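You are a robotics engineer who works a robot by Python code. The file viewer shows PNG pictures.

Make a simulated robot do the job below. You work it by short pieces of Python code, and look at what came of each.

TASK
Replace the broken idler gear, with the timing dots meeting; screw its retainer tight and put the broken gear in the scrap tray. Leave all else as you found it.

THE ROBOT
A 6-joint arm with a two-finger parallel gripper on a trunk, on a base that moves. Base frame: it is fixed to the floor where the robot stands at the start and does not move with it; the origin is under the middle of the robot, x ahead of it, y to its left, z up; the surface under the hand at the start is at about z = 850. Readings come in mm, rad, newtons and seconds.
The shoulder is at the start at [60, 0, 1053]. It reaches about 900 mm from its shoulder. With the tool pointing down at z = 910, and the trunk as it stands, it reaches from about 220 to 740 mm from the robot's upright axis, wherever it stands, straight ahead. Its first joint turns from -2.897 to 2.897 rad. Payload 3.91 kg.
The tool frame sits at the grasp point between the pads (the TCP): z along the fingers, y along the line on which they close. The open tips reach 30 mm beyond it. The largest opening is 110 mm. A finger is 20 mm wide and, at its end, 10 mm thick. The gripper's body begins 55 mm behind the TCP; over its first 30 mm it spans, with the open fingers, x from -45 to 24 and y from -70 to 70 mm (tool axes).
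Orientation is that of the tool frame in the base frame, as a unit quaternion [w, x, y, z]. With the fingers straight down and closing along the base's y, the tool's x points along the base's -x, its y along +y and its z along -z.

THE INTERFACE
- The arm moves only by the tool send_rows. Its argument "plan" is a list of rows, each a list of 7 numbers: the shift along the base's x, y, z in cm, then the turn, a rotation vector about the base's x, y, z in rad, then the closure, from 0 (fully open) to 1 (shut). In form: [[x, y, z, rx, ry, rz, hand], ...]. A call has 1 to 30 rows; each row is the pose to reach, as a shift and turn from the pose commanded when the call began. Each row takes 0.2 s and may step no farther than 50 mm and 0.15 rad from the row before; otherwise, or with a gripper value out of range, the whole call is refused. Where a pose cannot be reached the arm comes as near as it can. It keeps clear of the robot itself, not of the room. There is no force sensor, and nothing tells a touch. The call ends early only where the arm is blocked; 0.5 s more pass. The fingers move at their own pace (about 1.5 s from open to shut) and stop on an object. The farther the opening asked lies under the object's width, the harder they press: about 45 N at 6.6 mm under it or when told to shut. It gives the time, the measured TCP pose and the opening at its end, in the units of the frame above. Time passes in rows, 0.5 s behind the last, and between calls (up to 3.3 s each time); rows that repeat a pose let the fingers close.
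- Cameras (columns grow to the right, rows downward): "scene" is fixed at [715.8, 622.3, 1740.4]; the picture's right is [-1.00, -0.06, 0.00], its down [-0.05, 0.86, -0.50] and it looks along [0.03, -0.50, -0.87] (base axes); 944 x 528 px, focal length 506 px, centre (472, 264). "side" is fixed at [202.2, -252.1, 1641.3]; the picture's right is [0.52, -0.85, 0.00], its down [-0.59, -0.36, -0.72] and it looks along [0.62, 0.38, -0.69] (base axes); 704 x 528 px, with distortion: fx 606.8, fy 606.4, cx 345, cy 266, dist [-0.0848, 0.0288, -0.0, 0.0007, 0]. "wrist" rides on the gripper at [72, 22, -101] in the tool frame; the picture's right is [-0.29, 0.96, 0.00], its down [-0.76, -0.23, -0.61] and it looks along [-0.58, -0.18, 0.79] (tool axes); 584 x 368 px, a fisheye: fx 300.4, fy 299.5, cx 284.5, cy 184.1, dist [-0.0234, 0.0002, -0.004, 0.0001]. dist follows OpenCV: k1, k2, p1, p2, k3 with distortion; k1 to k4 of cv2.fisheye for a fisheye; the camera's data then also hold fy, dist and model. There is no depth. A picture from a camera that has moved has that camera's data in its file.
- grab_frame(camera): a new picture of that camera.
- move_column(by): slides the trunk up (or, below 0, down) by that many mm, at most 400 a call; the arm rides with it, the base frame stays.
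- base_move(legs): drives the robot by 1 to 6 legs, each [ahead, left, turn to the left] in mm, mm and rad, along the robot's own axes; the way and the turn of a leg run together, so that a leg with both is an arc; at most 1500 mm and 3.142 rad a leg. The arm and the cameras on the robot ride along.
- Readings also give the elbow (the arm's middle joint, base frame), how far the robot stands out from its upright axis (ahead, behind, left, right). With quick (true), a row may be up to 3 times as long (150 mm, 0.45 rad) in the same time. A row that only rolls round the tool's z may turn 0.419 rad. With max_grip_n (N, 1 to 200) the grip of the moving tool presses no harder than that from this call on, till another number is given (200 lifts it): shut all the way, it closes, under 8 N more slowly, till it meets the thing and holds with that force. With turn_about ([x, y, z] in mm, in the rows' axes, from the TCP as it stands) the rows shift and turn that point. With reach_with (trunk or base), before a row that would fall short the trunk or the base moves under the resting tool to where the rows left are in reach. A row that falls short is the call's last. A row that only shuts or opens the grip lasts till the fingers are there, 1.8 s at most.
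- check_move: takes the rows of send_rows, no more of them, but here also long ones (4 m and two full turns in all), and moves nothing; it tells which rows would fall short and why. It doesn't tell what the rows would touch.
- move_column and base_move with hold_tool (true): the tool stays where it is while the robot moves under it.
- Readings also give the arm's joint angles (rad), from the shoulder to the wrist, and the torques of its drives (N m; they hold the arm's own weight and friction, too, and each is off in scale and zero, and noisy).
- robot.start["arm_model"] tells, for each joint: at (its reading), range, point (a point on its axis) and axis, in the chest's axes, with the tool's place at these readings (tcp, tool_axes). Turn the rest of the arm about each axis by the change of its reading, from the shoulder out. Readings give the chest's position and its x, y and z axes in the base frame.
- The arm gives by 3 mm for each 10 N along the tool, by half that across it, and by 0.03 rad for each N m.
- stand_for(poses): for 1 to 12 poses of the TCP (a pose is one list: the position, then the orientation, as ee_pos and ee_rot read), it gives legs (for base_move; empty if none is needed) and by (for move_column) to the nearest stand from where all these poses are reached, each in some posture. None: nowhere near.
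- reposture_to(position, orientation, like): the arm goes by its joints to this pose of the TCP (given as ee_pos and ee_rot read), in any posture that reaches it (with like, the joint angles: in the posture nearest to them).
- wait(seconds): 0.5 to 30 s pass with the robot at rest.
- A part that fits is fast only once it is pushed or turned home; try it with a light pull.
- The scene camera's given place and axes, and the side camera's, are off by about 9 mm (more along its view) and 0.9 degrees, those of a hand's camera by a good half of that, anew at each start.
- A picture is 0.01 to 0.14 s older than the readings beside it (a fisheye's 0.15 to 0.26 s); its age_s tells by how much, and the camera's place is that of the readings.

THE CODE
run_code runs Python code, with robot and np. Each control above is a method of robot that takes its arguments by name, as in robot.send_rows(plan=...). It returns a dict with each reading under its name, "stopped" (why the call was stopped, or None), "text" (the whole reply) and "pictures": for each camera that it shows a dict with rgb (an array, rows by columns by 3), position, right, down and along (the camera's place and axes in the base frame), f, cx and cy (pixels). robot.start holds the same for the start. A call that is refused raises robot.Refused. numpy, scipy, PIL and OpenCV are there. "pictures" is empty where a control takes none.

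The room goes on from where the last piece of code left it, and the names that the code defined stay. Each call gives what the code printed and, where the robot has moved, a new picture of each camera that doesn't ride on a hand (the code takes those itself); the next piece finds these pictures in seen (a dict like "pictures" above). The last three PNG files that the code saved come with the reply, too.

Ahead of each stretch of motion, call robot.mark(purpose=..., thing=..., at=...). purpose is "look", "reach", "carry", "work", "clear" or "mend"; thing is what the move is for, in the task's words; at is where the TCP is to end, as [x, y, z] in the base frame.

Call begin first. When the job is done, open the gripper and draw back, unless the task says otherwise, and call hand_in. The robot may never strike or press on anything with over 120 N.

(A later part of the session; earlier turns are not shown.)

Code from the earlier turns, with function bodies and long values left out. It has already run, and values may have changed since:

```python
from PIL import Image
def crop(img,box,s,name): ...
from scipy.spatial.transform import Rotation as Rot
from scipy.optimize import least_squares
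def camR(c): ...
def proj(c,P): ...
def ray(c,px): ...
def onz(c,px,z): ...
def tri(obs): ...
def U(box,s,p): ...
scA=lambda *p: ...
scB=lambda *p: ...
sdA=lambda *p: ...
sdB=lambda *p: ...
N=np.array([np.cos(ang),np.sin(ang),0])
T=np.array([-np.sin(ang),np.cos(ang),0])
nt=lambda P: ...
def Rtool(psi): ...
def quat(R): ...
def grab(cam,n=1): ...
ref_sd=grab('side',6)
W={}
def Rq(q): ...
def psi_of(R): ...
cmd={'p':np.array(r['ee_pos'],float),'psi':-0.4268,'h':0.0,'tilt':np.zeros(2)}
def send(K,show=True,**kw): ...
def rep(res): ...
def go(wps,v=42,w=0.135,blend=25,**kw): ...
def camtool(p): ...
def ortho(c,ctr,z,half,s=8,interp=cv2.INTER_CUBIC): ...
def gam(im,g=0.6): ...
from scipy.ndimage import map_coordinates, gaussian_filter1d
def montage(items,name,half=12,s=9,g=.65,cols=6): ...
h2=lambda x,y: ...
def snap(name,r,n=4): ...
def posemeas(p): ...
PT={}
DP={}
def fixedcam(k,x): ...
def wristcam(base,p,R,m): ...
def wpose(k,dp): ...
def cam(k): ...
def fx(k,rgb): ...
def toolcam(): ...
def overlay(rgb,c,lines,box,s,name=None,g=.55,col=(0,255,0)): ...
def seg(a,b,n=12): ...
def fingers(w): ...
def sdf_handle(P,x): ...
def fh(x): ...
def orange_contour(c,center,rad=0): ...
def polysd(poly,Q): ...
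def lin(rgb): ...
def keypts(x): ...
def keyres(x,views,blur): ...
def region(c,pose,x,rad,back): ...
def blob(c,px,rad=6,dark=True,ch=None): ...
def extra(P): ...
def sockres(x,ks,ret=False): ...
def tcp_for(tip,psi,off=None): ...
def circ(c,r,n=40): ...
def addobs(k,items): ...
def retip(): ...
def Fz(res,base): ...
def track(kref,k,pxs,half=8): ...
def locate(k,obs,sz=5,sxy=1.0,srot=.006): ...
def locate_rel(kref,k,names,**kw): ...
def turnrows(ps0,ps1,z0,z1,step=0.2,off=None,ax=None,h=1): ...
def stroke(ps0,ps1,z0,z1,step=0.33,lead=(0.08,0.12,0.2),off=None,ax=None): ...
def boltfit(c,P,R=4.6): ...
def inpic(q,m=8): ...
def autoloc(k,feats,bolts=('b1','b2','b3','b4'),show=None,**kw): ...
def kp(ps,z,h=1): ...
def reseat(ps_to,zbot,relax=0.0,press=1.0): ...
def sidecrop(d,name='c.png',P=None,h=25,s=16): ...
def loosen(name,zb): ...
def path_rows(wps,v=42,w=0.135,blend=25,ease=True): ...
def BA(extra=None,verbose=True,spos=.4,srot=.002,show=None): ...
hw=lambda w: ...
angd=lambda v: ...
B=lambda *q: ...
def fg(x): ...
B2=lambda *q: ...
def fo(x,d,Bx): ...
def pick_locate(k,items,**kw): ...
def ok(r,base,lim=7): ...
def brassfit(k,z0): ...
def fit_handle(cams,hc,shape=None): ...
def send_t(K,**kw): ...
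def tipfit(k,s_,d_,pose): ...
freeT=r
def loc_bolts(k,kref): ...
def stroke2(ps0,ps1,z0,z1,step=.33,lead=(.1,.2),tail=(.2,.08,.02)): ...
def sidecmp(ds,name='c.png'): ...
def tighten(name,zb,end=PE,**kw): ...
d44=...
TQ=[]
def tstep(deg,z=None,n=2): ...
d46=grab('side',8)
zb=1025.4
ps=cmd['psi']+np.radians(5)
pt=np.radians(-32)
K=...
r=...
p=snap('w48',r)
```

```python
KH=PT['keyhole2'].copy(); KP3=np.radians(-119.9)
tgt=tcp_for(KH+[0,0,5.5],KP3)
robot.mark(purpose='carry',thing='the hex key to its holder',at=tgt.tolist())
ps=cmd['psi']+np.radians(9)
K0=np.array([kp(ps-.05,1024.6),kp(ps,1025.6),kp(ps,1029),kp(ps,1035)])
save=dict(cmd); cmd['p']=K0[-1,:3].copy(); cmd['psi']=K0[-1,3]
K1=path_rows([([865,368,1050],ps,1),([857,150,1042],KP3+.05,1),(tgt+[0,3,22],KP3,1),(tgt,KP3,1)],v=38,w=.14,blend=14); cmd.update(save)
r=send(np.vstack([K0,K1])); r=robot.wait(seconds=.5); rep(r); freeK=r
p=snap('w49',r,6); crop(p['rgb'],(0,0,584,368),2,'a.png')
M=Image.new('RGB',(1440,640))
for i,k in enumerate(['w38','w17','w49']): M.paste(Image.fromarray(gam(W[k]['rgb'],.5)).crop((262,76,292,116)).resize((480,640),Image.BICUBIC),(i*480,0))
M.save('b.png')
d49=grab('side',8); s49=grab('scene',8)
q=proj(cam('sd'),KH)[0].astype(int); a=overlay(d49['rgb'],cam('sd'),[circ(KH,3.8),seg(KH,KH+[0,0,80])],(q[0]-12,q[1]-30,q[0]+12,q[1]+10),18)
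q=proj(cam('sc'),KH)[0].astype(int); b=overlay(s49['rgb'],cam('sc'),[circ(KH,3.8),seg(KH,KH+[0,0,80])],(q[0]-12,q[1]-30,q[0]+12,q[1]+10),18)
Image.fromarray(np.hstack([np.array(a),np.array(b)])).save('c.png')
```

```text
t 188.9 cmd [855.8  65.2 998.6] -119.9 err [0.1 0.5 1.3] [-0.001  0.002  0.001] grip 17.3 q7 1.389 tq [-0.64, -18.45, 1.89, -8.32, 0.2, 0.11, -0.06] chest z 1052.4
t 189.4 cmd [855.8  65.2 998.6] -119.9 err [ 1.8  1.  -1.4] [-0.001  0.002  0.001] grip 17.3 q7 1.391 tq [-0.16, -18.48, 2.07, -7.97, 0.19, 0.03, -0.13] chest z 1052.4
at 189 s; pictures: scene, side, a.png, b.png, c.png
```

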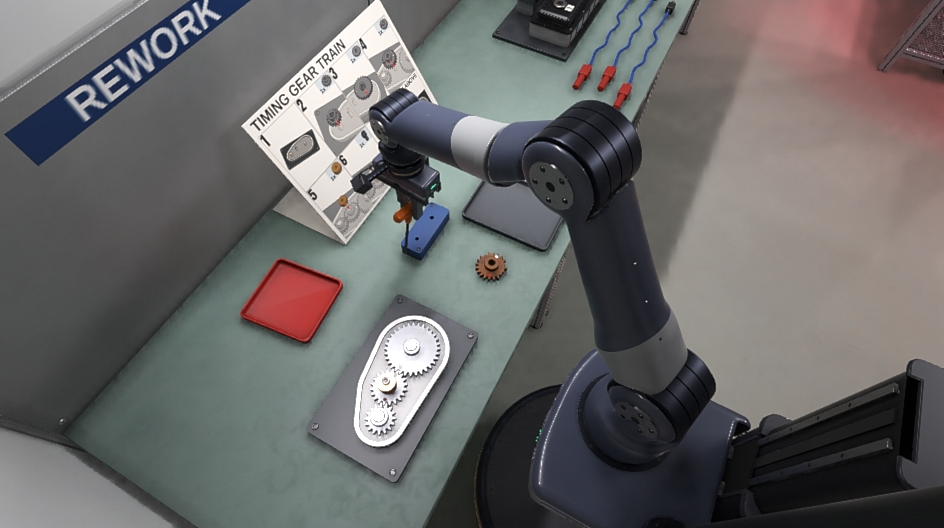

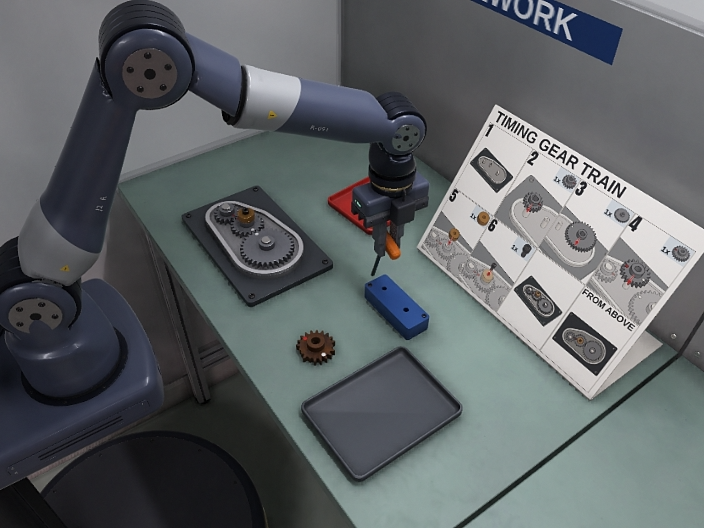

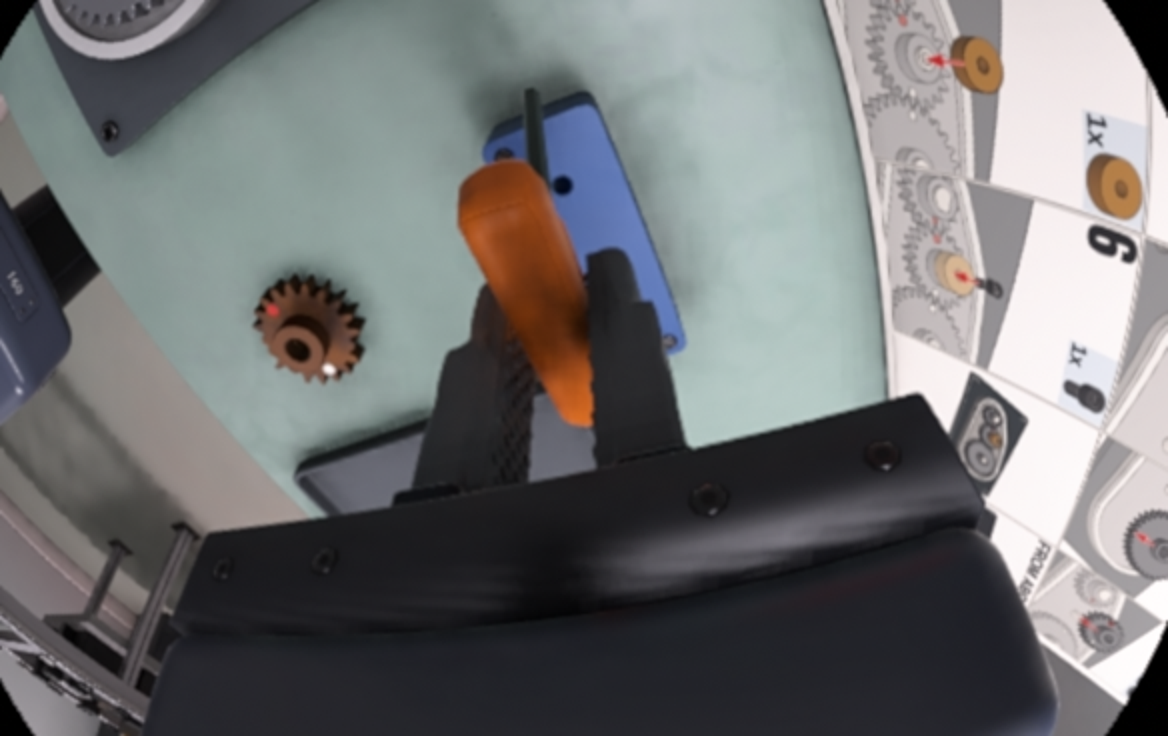

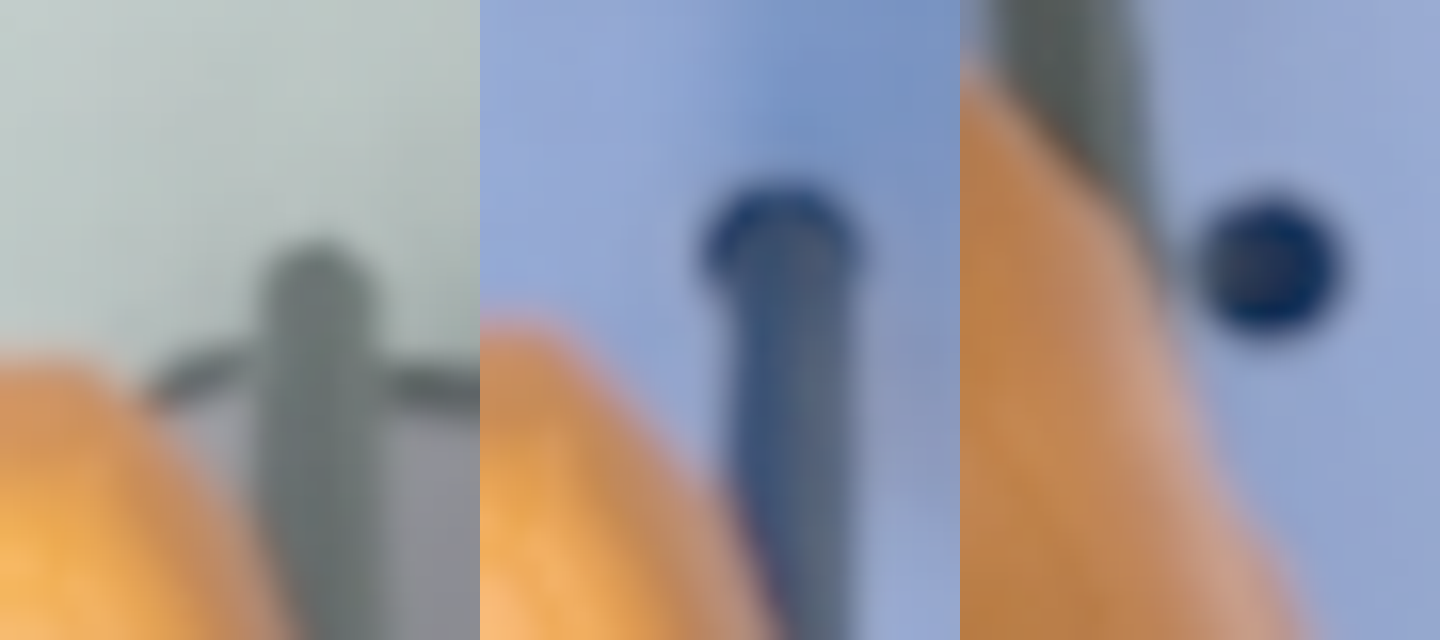

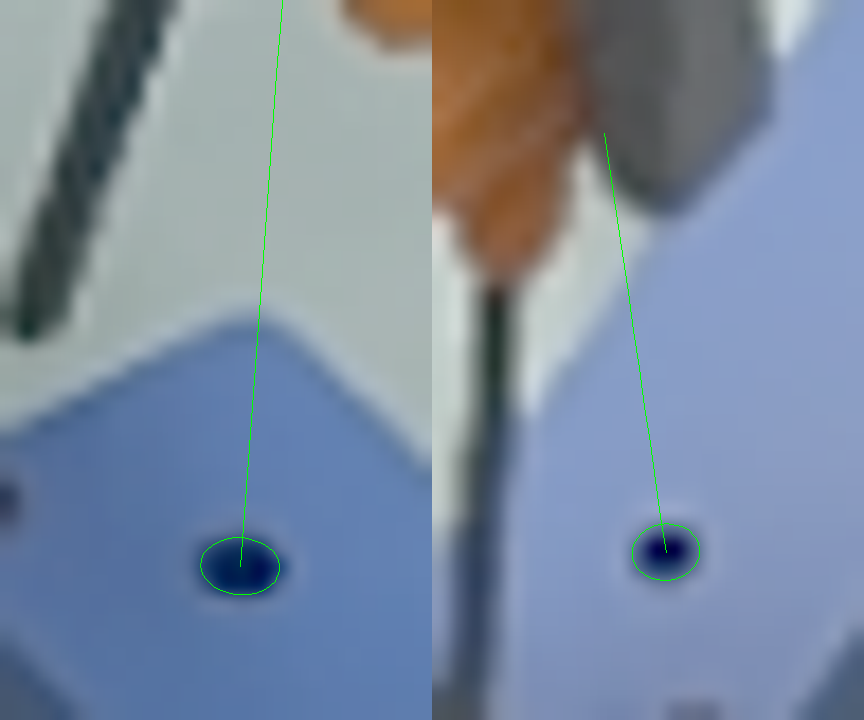

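```python
q=proj(cam('sd'),[865,372,890])[0].astype(int); box=(q[0]-30,q[1]-24,q[0]+30,q[1]+26)
M=Image.new('RGB',(1440,600))
for i,d in enumerate([ref_sd,d49]): M.paste(Image.fromarray(gam(d['rgb'])).crop(box).resize((720,600),Image.BICUBIC),(i*720,0))
M.save('a.png')
crop(gam(W['w49']['rgb'],.6),(245,30,305,110),12,'b.png')
M=Image.new('RGB',(1440,840))
M.paste(Image.fromarray(gam(d49['rgb'],.7)).crop((358,222,418,292)).resize((720,840),Image.BICUBIC),(0,0))
M.paste(Image.fromarray(gam(s49['rgb'],.7)).crop((380,192,440,262)).resize((720,840),Image.BICUBIC),(720,0))
M.save('c.png')
pick_locate('w49',[('keyhole2',blob(W['w49'],U((262,76),16,(1271-960,267)),6),.25),('b2',h2(110,131),.5),('h1',h2(669,341),.6)],sz=.5,sxy=.5)
```

```text
w49 dp [ 0.43  0.47 -0.12] [-0.8  1.   2.2] rms px 0.2
at 189 s; pictures: a.png, b.png, c.png
```

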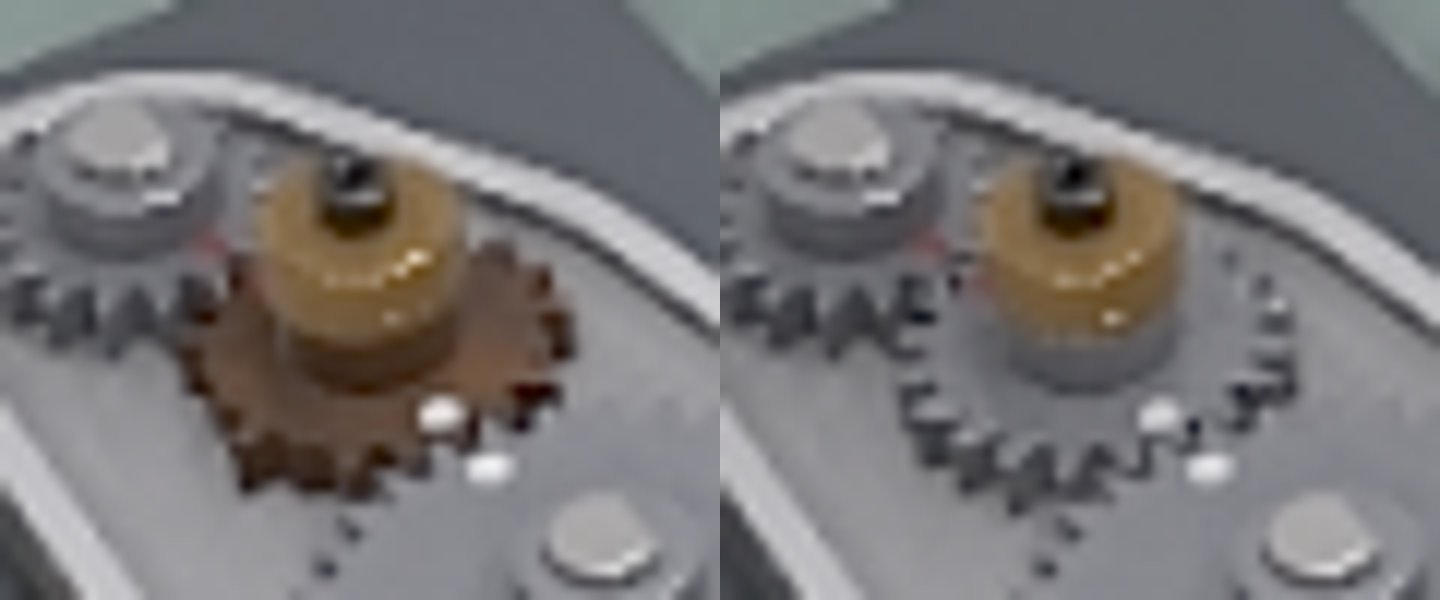

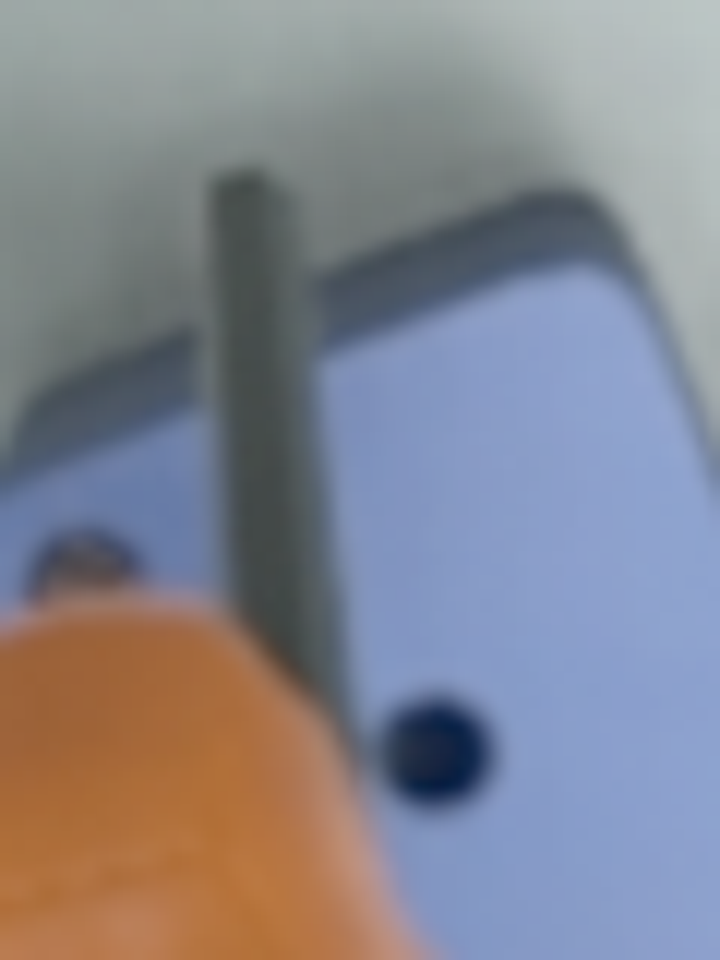

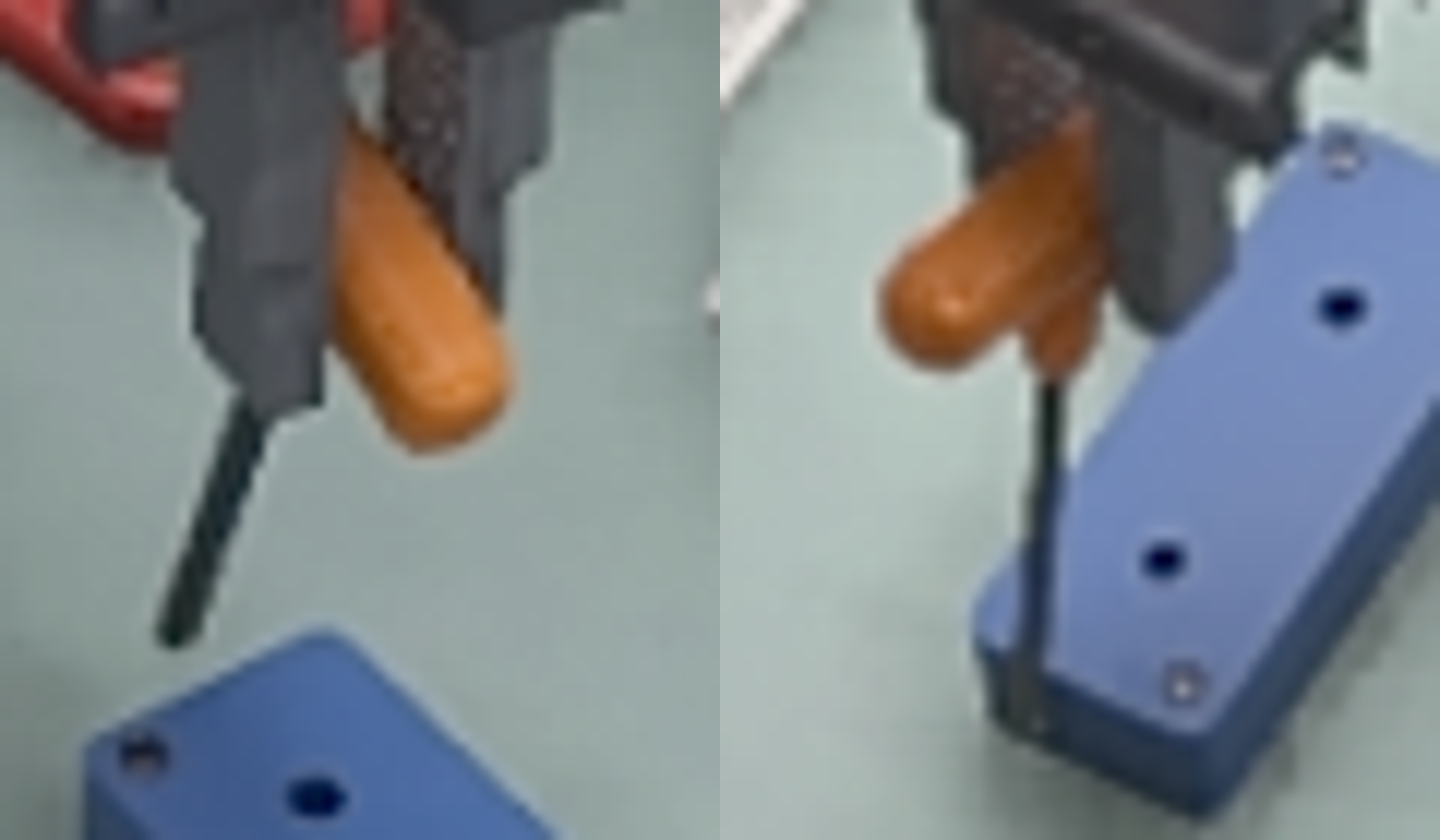

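```python
def centreline(rgb,a,b,n=10,hwid=5):
    a,b=np.array(a),np.array(b); u=(b-a)/np.linalg.norm(b-a); v=np.array([u[1],-u[0]]); im=rgb.astype(float).mean(2); out=[]
    s=np.arange(-hwid,hwid+.01,.05)
    for t in np.linspace(0,1,n):
        c0=a+(b-a)*t; pr=np.mean([map_coordinates(im,[(c0[1]+w*u[1]+s*v[1]),(c0[0]+w*u[0]+s*v[0])],order=3) for w in(-.5,0,.5)],0)
        g=np.gradient(gaussian_filter1d(pr,4)); m=len(s)//2
        l=s[np.argmin(g[:m])]; rr=s[m+np.argmax(g[m:])]; out.append(c0+v*(l+rr)/2)
    return np.array(out)
Wc=lambda *q:U((245,30),12,q); Dc=lambda *q:U((358,222),12,q); Sc=lambda x,y:U((380,192),12,(x-720,y))
def keyline(k,s_,d_,segs,tips):
    P,R=wpose(k,DP[k]); cs=[cam(k),fx('sd',d_['rgb']),fx('sc',s_['rgb'])]
    CL=[centreline(c['rgb'],a,b,n,hwd) for c,(a,b,n,hwd) in zip(cs,segs)]
    def f(x):
        tip=P+R.apply(x[:3]); top=P+R.apply([x[3],x[4],0]); out=[]
        for c,cl,sg in zip(cs,CL,(.3,.15,.2)):
            d=ray(c,cl); o=c['position']; nrm=np.cross(tip-o,top-o); nrm/=np.linalg.norm(nrm); out.append(d@nrm*c['f']/sg/np.sqrt(len(cl)/2))
        for i,px,sg in tips: out.append((proj(cs[i],tip)[0]-px)/sg)
        out.append([(x[4]-0.2)/.4]); return np.concatenate(out)
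    s=least_squares(f,[35,0,108,0,0]); print(s.x.round(2),'res',s.fun.round(1)); return s.x,CL
KL,CL=keyline('w49',s49,d49,[(Wc(252,230),Wc(283,560),10,7),(Dc(186,605),Dc(246,430),10,4),(Sc(1048,400),Sc(1036,600),8,3)],[(0,Wc(250,204),.5),(1,Dc(176,631),.3)])
TIPK=KL[:3]; DK=TIPK-[KL[3],KL[4],0]; print(np.linalg.norm(DK)); DK/=np.linalg.norm(DK); print(DK,np.degrees(np.arccos(DK[2])))
P,R=wpose('w49',DP['w49']); ln=seg(P+R.apply(TIPK),P+R.apply(TIPK-DK*115))
a=overlay(W['w49']['rgb'],cam('w49'),[ln],(245,30,305,110),9); b=overlay(d49['rgb'],cam('sd'),[ln],(358,222,408,302),9); c=overlay(s49['rgb'],cam('sc'),[ln],(380,192,430,272),9)
Image.fromarray(np.hstack([np.array(i) for i in(a,b,c)])).save('a.png')
```

```text
[ 37.64  -1.   120.26   3.81   0.31] res [-0.3  0.8  1.2  1.4 -0.7 -0.4 -0.1 -0.6 -0.4 -0.2  0.1  0.1  0.1  0.3
 -0.1  0.1 -0.  -0.  -0.1 -0.1 -0.4  0.   0.4  0.4 -0.6 -0.4  0.   0.4
 -0.2  0.1 -0.2  0.1  0.3]
124.93319050738071
[ 0.27073466 -0.01050521  0.96259669] 15.720114474053862
at 189 s; pictures: a.png
```

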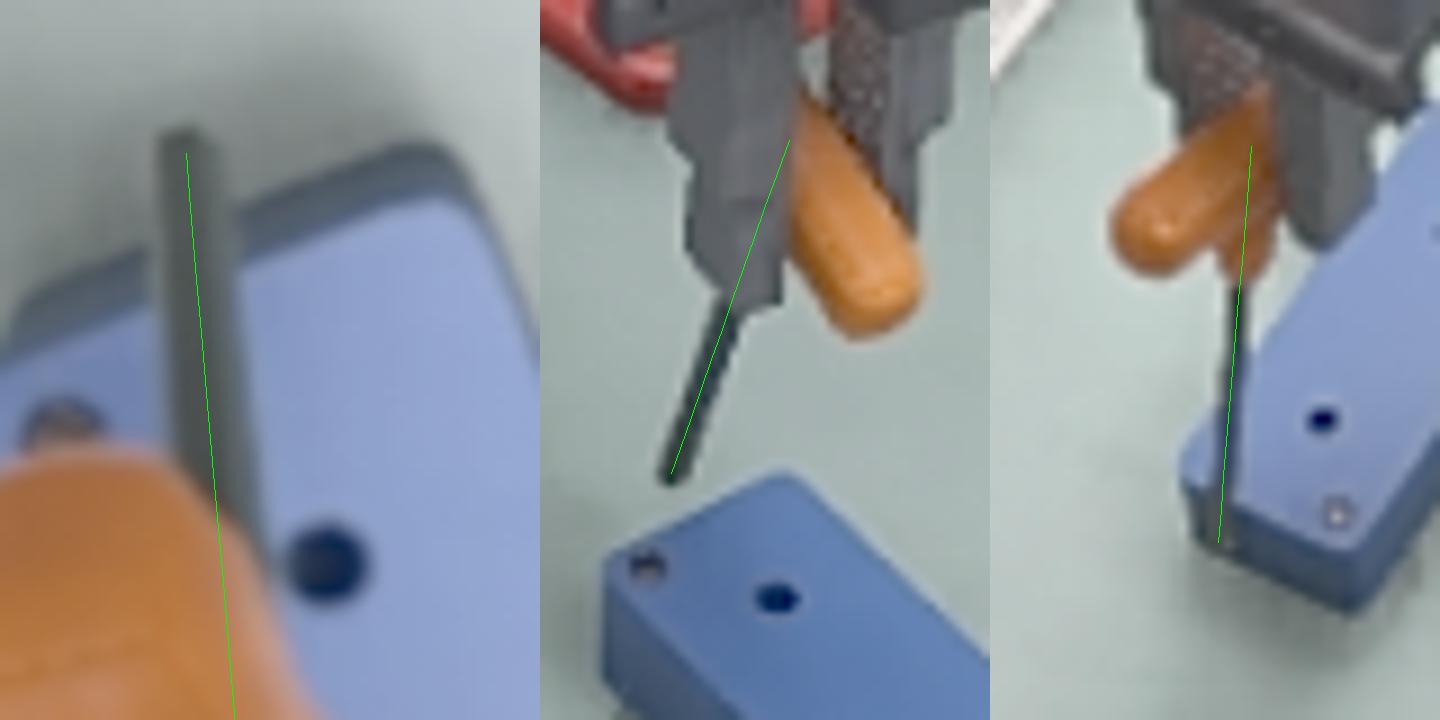

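```python
cmd['R']=Rtool(cmd['psi'])
def send_R(rows,**kw):
    """rows: (position, rotation, hand)"""
    plan=[[*((np.array(p_)-cmd['p'])/10),*(R_*cmd['R'].inv()).as_rotvec(),h_] for p_,R_,h_ in rows]
    res=robot.send_rows(plan=[[float(x) for x in row] for row in plan],**kw)
    cmd.update(p=np.array(rows[-1][0],float),R=rows[-1][1],h=rows[-1][2])
    if res['stopped']: print('STOPPED',res['text'])
    print('t',res['t'],'cmd',cmd['p'].round(1),'err',(np.array(res['ee_pos'])-cmd['p']).round(1),(Rq(res['ee_rot'])*cmd['R'].inv()).as_rotvec().round(3),'grip',res['grip_width'],'tq',res['joint torques'])
    return res
R0=Rtool(KP3); dw=R0.apply(DK); axr=np.cross(dw,[0,0,-1]); rv=axr/np.linalg.norm(axr)*np.arcsin(np.linalg.norm(axr)); RK=Rot.from_rotvec(rv)*R0
tip0=cmd['p']+R0.apply(TIPK); tip1=KH+[0,0,7]; print(tip0,rv)
rows=[]
for u,dz in[(0,5),(.08,11),(.3,14),(.58,14),(.82,12),(.96,9),(1,7.3),(1,7)]:
    Rr=Rot.from_rotvec(rv*u)*R0; tp=tip0+(tip1-tip0)*u; tp[2]=KH[2]+dz; rows.append((tp-Rr.apply(TIPK),Rr,1))
robot.mark(purpose='mend',thing='the hex key, tilted in the fingers',at=rows[-1][0].tolist())
r=send_R(rows); r=robot.wait(seconds=.5); freeK=r
p=snap('w50',r,6); d50=grab('side',8); s50=grab('scene',8)
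crop(gam(p['rgb'],.6),(235,15,305,95),12,'b.png')
q=proj(cam('sd'),KH)[0].astype(int); a=overlay(d50['rgb'],cam('sd'),[circ(KH,3.8),seg(KH,KH+[0,0,80])],(q[0]-12,q[1]-36,q[0]+12,q[1]+8),18)
q=proj(cam('sc'),KH)[0].astype(int); b=overlay(s50['rgb'],cam('sc'),[circ(KH,3.8),seg(KH,KH+[0,0,80])],(q[0]-12,q[1]-36,q[0]+12,q[1]+8),18)
Image.fromarray(np.hstack([np.array(a),np.array(b)])).save('c.png'); crop(p['rgb'],(0,0,584,368),2,'a.png')
```

```text
[873.68545675  98.36512864 878.33416044] [-0.24297266  0.12744391  0.        ]
t 191.0 cmd [ 852.7   61.6 1011.4] err [0.9 0.2 0.3] [0.002 0.    0.   ] grip 17.2 tq [-0.33, -18.03, 2.07, -7.7, -0.23, -0.02, -0.04]
at 192 s; pictures: scene, side, b.png, c.png, a.png
```

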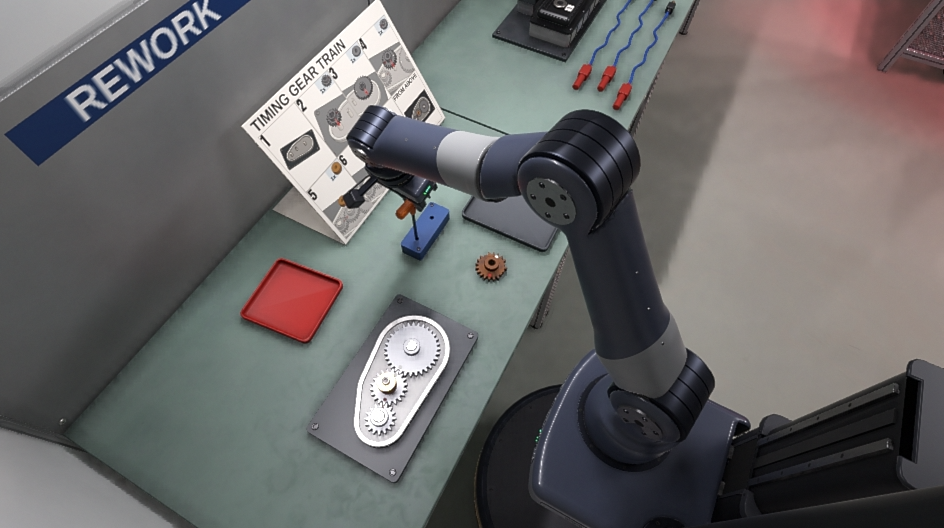

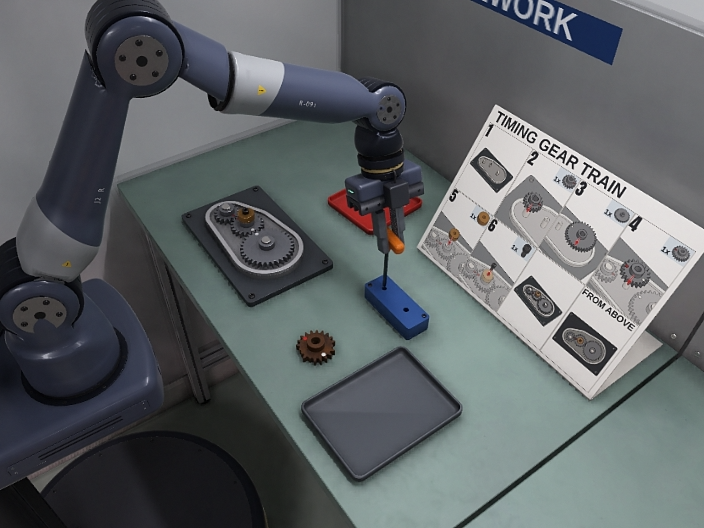

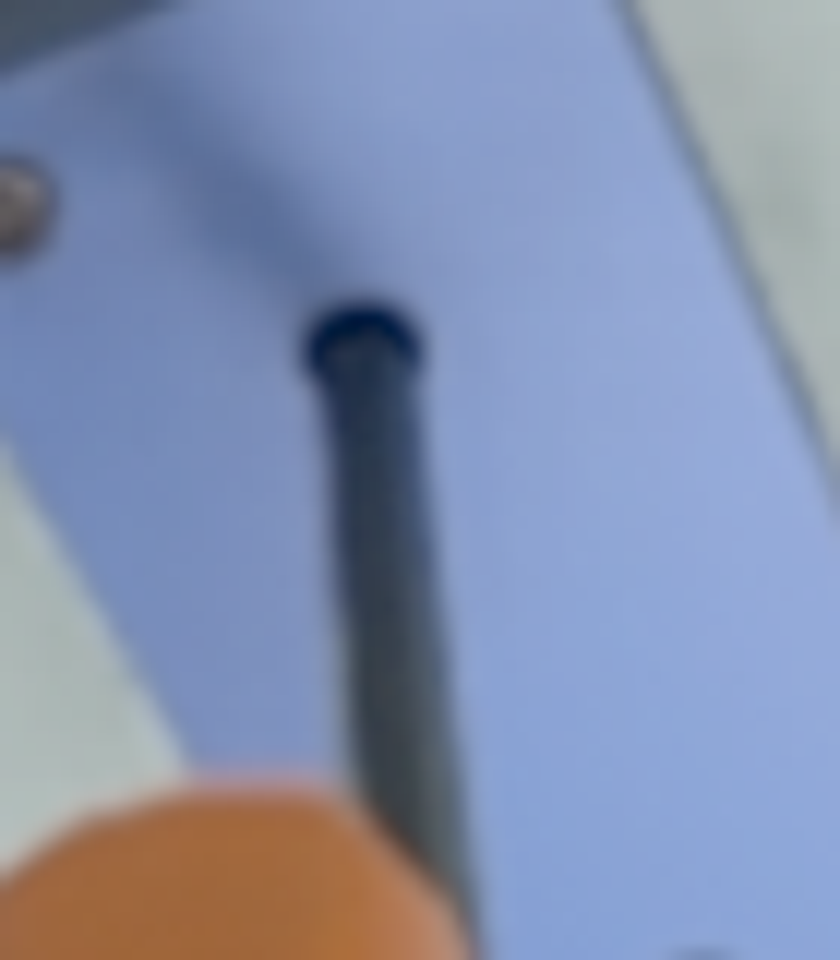

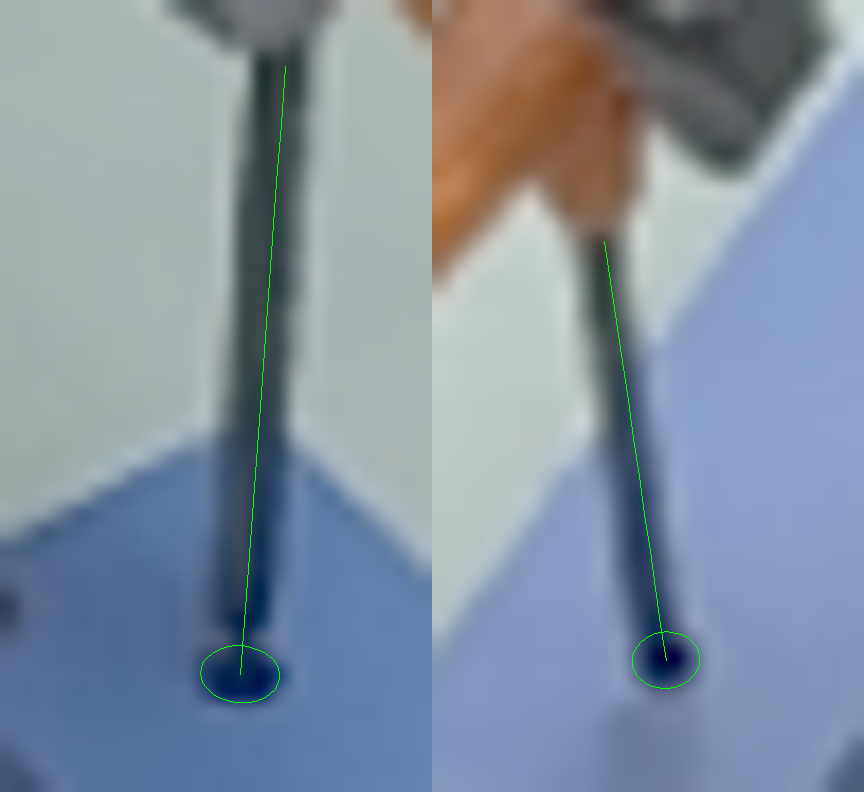

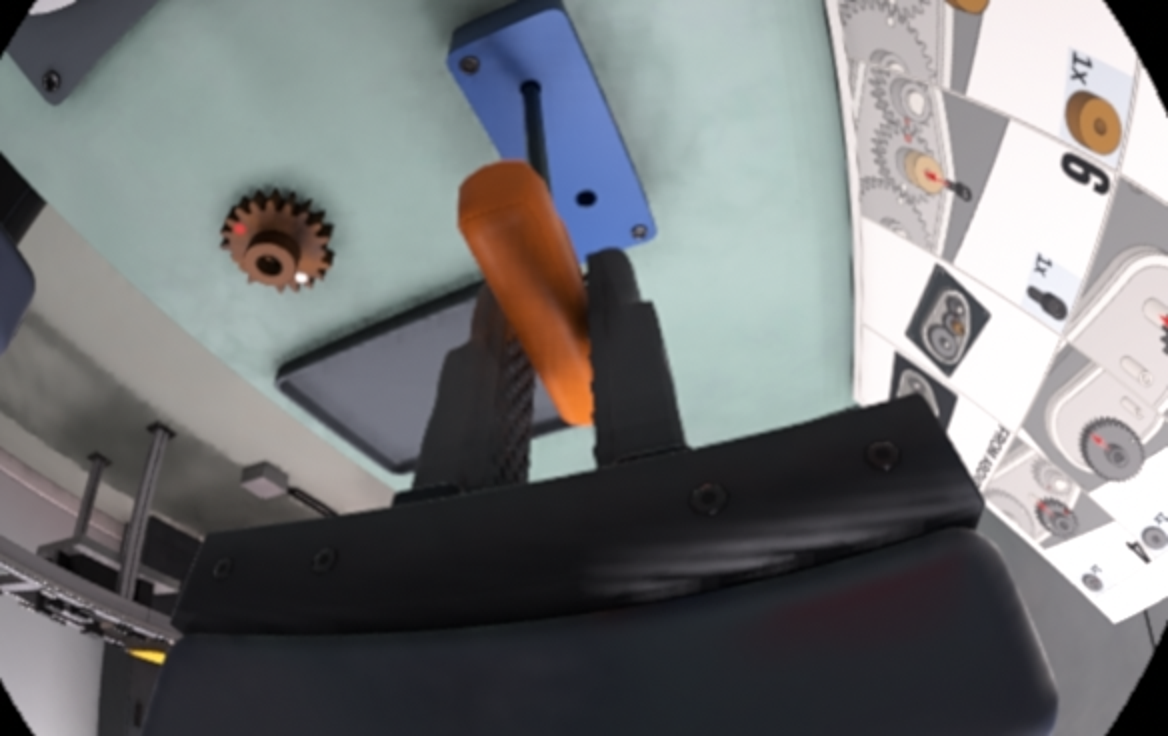

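```python
B0=cmd['p']+[-.3,-.5,0]
robot.mark(purpose='carry',thing='the hex key into its holder',at=(B0-[0,0,32.8]).tolist())
r=send_R([(B0-[0,0,z],RK,1) for z in(3,7,11.5)])
if ok(r,freeK):
    r=send_R([(B0-[0,0,z],RK,1) for z in(18,25,30.5,32.8)])
    if ok(r,freeK,10):
        robot.mark(purpose='clear',thing='the hex key',at=(B0-[0,0,32.8]).tolist())
        r=send_R([(B0-[0,0,32.8],RK,hw(46))])
p=snap('w51',r); crop(p['rgb'],(0,0,584,368),2,'a.png')
print('red tray',[onz(cam('sc'),q,862).round() for q in[(281,259),(344,283),(305,343),(240,315)]],[onz(cam('sd'),q,862).round() for q in[(379,172),(423,201),(371,234),(327,200)]])
print('broken gear',tri([(cam('w49'),h2(298,349)),(fx('sd',d49['rgb']),np.array([316,341.5]))]))
```

```text
t 192.4 cmd [852.4  61.1 999.9] err [ 0.4  1.  -0.7] [ 0.002 -0.    -0.001] grip 17.2 tq [0.45, -18.74, 2.03, -8.21, -0.04, 0.0, -0.18]
F (np.float64(-0.5), np.float64(-1.0)) dz -0.7
t 193.4 cmd [852.4  61.1 978.6] err [ 0.9 -0.   0.8] [ 0.002 -0.    -0.001] grip 17.2 tq [-0.58, -17.03, 2.02, -6.32, -0.09, -0.11, -0.04]
F (np.float64(2.8), np.float64(5.2)) dz 0.8
t 194.2 cmd [852.4  61.1 978.6] err [0.5 1.1 0.8] [0.002 0.    0.   ] grip 46.0 tq [-0.07, -18.22, 1.85, -7.38, -0.11, 0.1, -0.14]
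red tray [array([1122.,  125.,  862.]), array([986., 169., 862.]), array([1032.,  298.,  862.]), array([1167.,  252.,  862.])] [array([1172.,  250.,  862.]), array([1130.,  123.,  862.]), array([983., 163., 862.]), array([1028.,  293.,  862.])]
broken gear (array([699.70192594, 104.33649886, 870.29391057]), [array([0.9, 0.1]), array([-0.6, -0.2])])
at 195 s; pictures: scene, side, a.png
```

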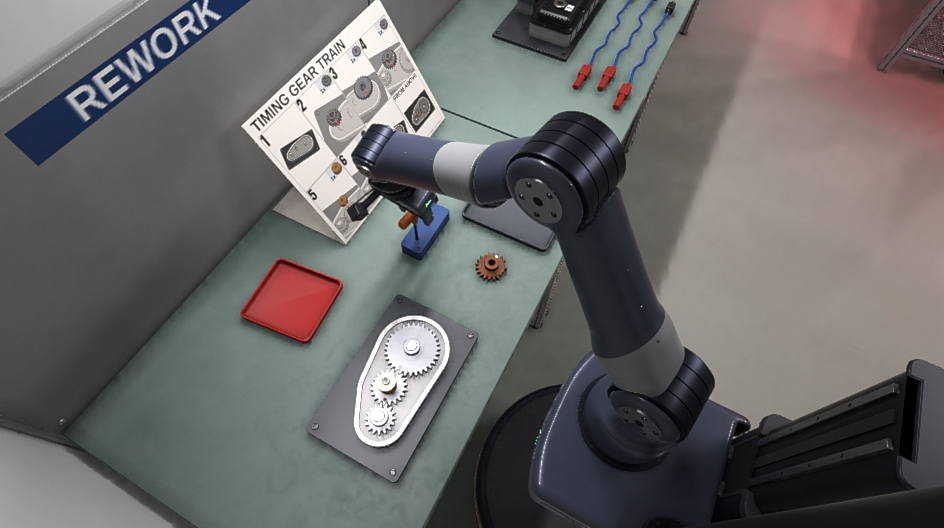

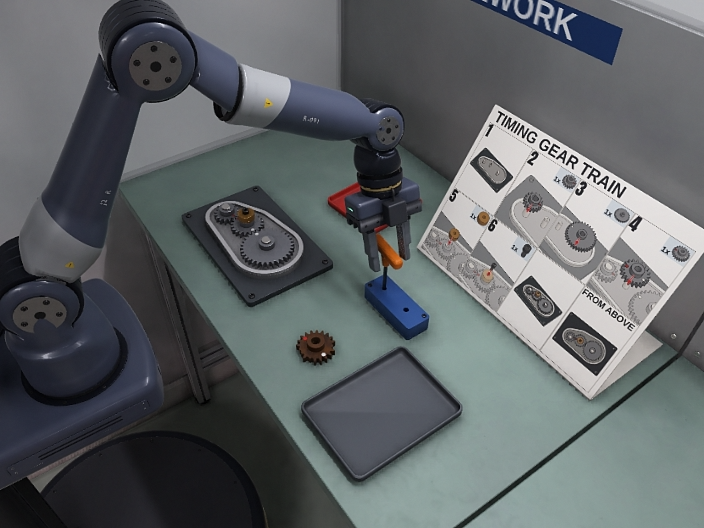

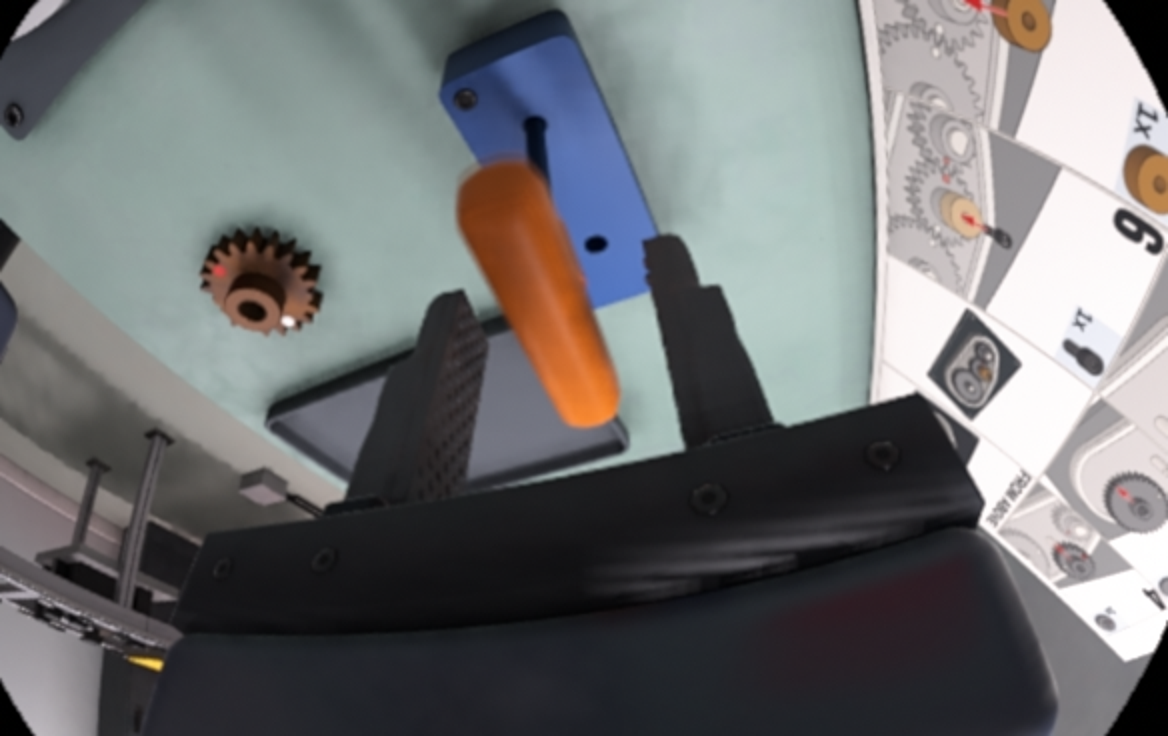

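```python
PB=np.radians(-105); GB2=np.array([700.6,105.7])
robot.mark(purpose='reach',thing='the broken idler gear',at=[*GB2.tolist(),894.0])
def RR(u,ps): return Rot.from_rotvec(rv*u)*Rtool(ps)
b=cmd['p'].copy(); h_=hw(46)
rows=[(b+[1,2,12],RR(.95,KP3),h_),(b+[2,4,35],RR(.7,KP3),h_),([849,66,1030],RR(.42,KP3),h_),([822,72,1032],RR(.18,KP3+.03),h_),([785,81,1022],RR(.03,KP3+.08),h_),([750,91,1002],RR(0,KP3+.14),h_),([722,99,975],RR(0,KP3+.2),h_),([705,104,945],RR(0,PB-.01),h_),([*GB2,918],RR(0,PB),h_),([*GB2,902],RR(0,PB),hw(44)),([*GB2,895.5],RR(0,PB),hw(42)),([*GB2,894],RR(0,PB),hw(42)),([*GB2,894],RR(0,PB),1)]
r=send_R(rows); cmd['psi']=PB
p=snap('w52',r); crop(p['rgb'],(0,0,584,368),2,'a.png')
TR=np.array([1077.,209.])
chk=robot.check_move(plan=[[*((np.r_[TR,897]-cmd['p'])/10).tolist(),0,0,0,1]]); print(chk['text'])
```

```text
t 198.0 cmd [700.6 105.7 894. ] err [-0.3  0.1  0.9] [ 0.003 -0.    -0.002] grip 29.5 tq [-0.65, -13.69, 2.15, -5.63, 0.24, -0.03, -0.07]
every row is in reach
at 198 s; pictures: scene, side, a.png
```

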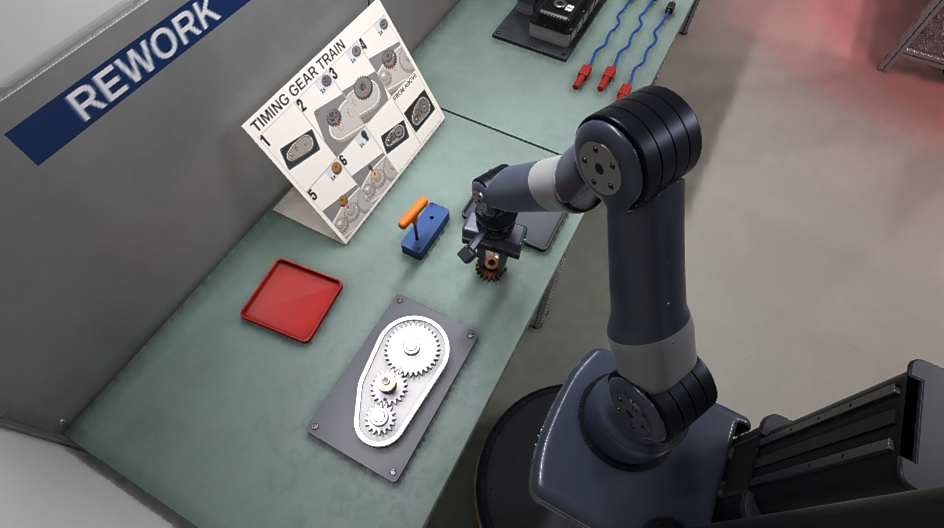

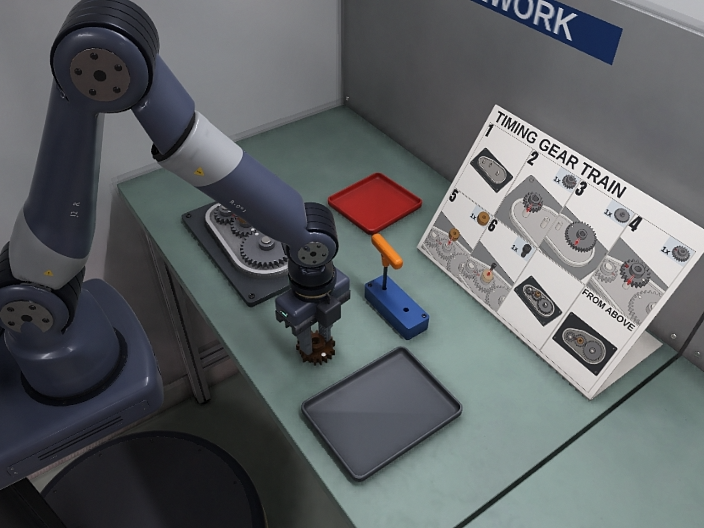

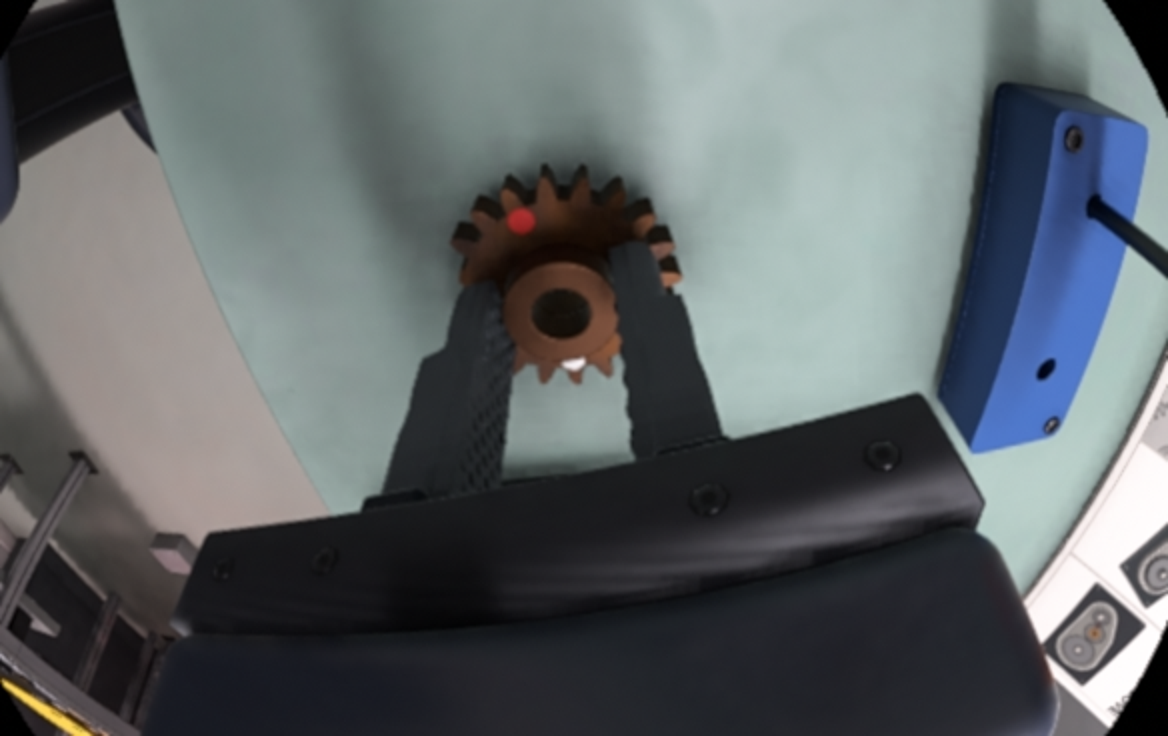

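```python
robot.mark(purpose='carry',thing='the broken idler gear to the scrap tray',at=[*TR.tolist(),896.8])
via=(700*N+525*T)[:2]
K=path_rows([([*(GB2+[4,4]),945],PB,1),([*via,962],PB,1),([*(TR-[18,0]),945],PB,1),([*TR,922],PB,1),([*TR,905],PB,1)],v=40,blend=18)[:-1]
K=np.vstack([K,[[*TR,901,PB,1],[*TR,898,PB,1],[*TR,896.8,PB,1]]])
r=send(K)
p=snap('w53',r); crop(p['rgb'],(0,0,584,368),2,'a.png')
```

```text
t 201.5 cmd [1077.   209.   896.8] -105.0 err [1.3 1.6 0.9] [ 0.001 -0.002 -0.002] grip 29.5 q7 1.536 tq [-1.08, -23.04, 2.21, -7.3, 0.26, 0.01, -0.07] chest z 1053.0
at 202 s; pictures: scene, side, a.png
```

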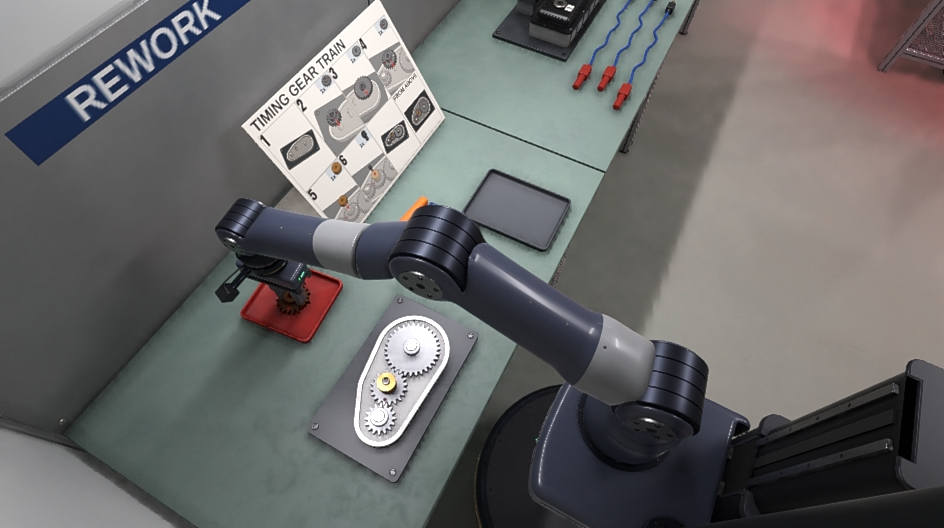

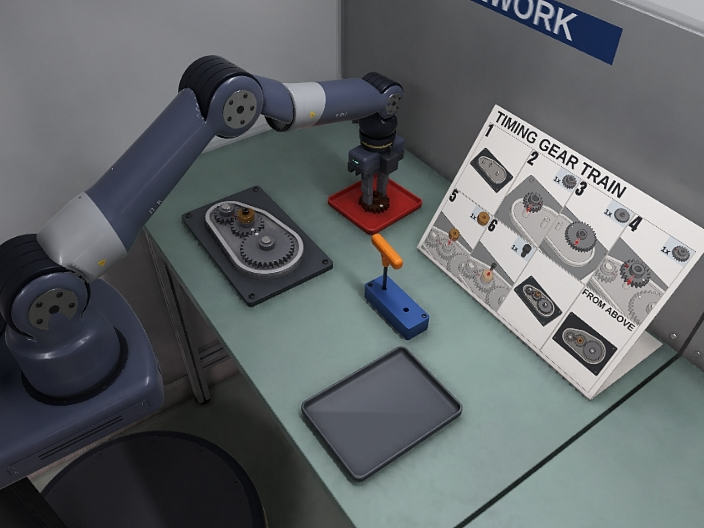

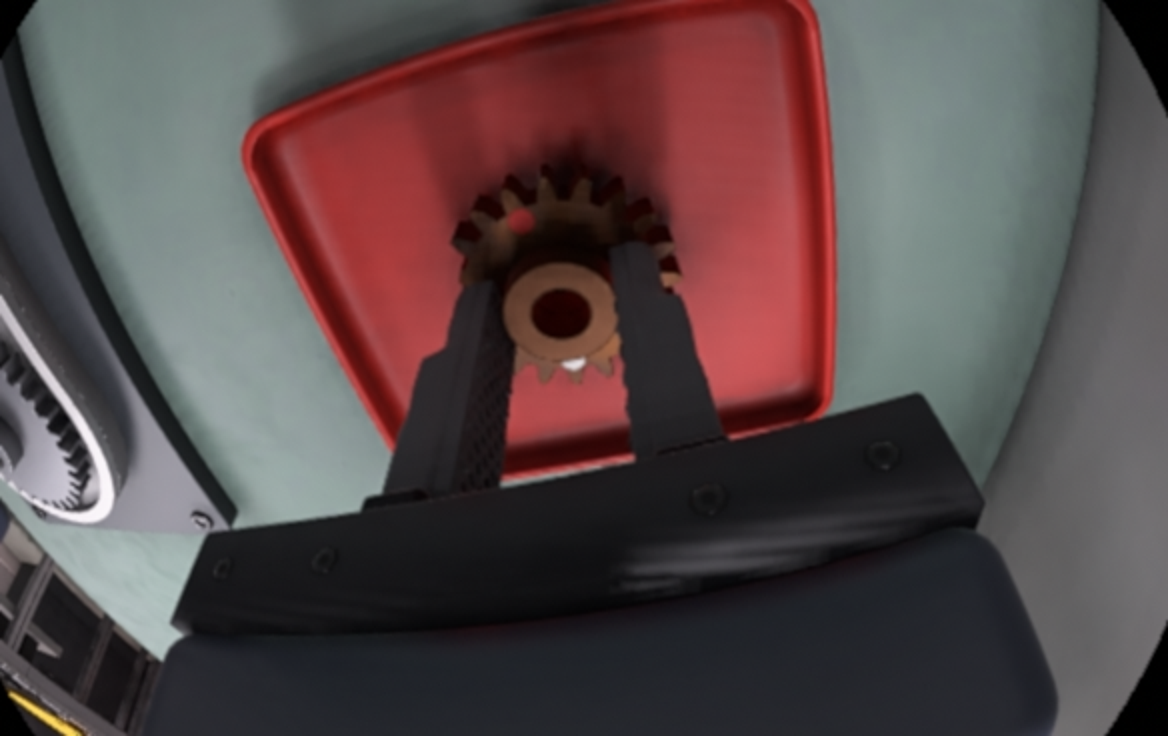

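```python
robot.mark(purpose='clear',thing='the broken idler gear',at=[915.0,325.0,1050.0])
r=send([[*TR,896.8,PB,hw(50)]],show=False)
r=go([([*TR,950],PB,hw(70)),([1020,250,1020],PB,0),([915,325,1050],PB,0)],v=40,blend=25)
p=snap('w54',r,6); crop(p['rgb'],(0,0,584,368),2,'a.png')
d54=grab('side',8); s54=grab('scene',8)
c=cam('w54'); Image.fromarray(gam(ortho(c,[860,372],882.7,75,6),.8)).save('b.png')
diff=np.abs(d54['rgb'].astype(int)-ref_sd['rgb'].astype(int)).max(2)
Image.fromarray(np.hstack([d54['rgb'][90:490,170:704],np.repeat(np.clip(diff*4,0,255).astype(np.uint8)[90:490,170:704,None],3,2)])).resize((1602,600)).save('c.png')
```

```text
t 205.5 cmd [ 915.  325. 1050.] -105.0 err [1.2 0.1 0. ] [-0.001  0.002 -0.002] grip 108.8 q7 1.674 tq [0.55, -15.02, 2.05, -8.19, 0.13, 0.11, -0.15] chest z 1052.9
at 206 s; pictures: scene, side, a.png, b.png, c.png
```

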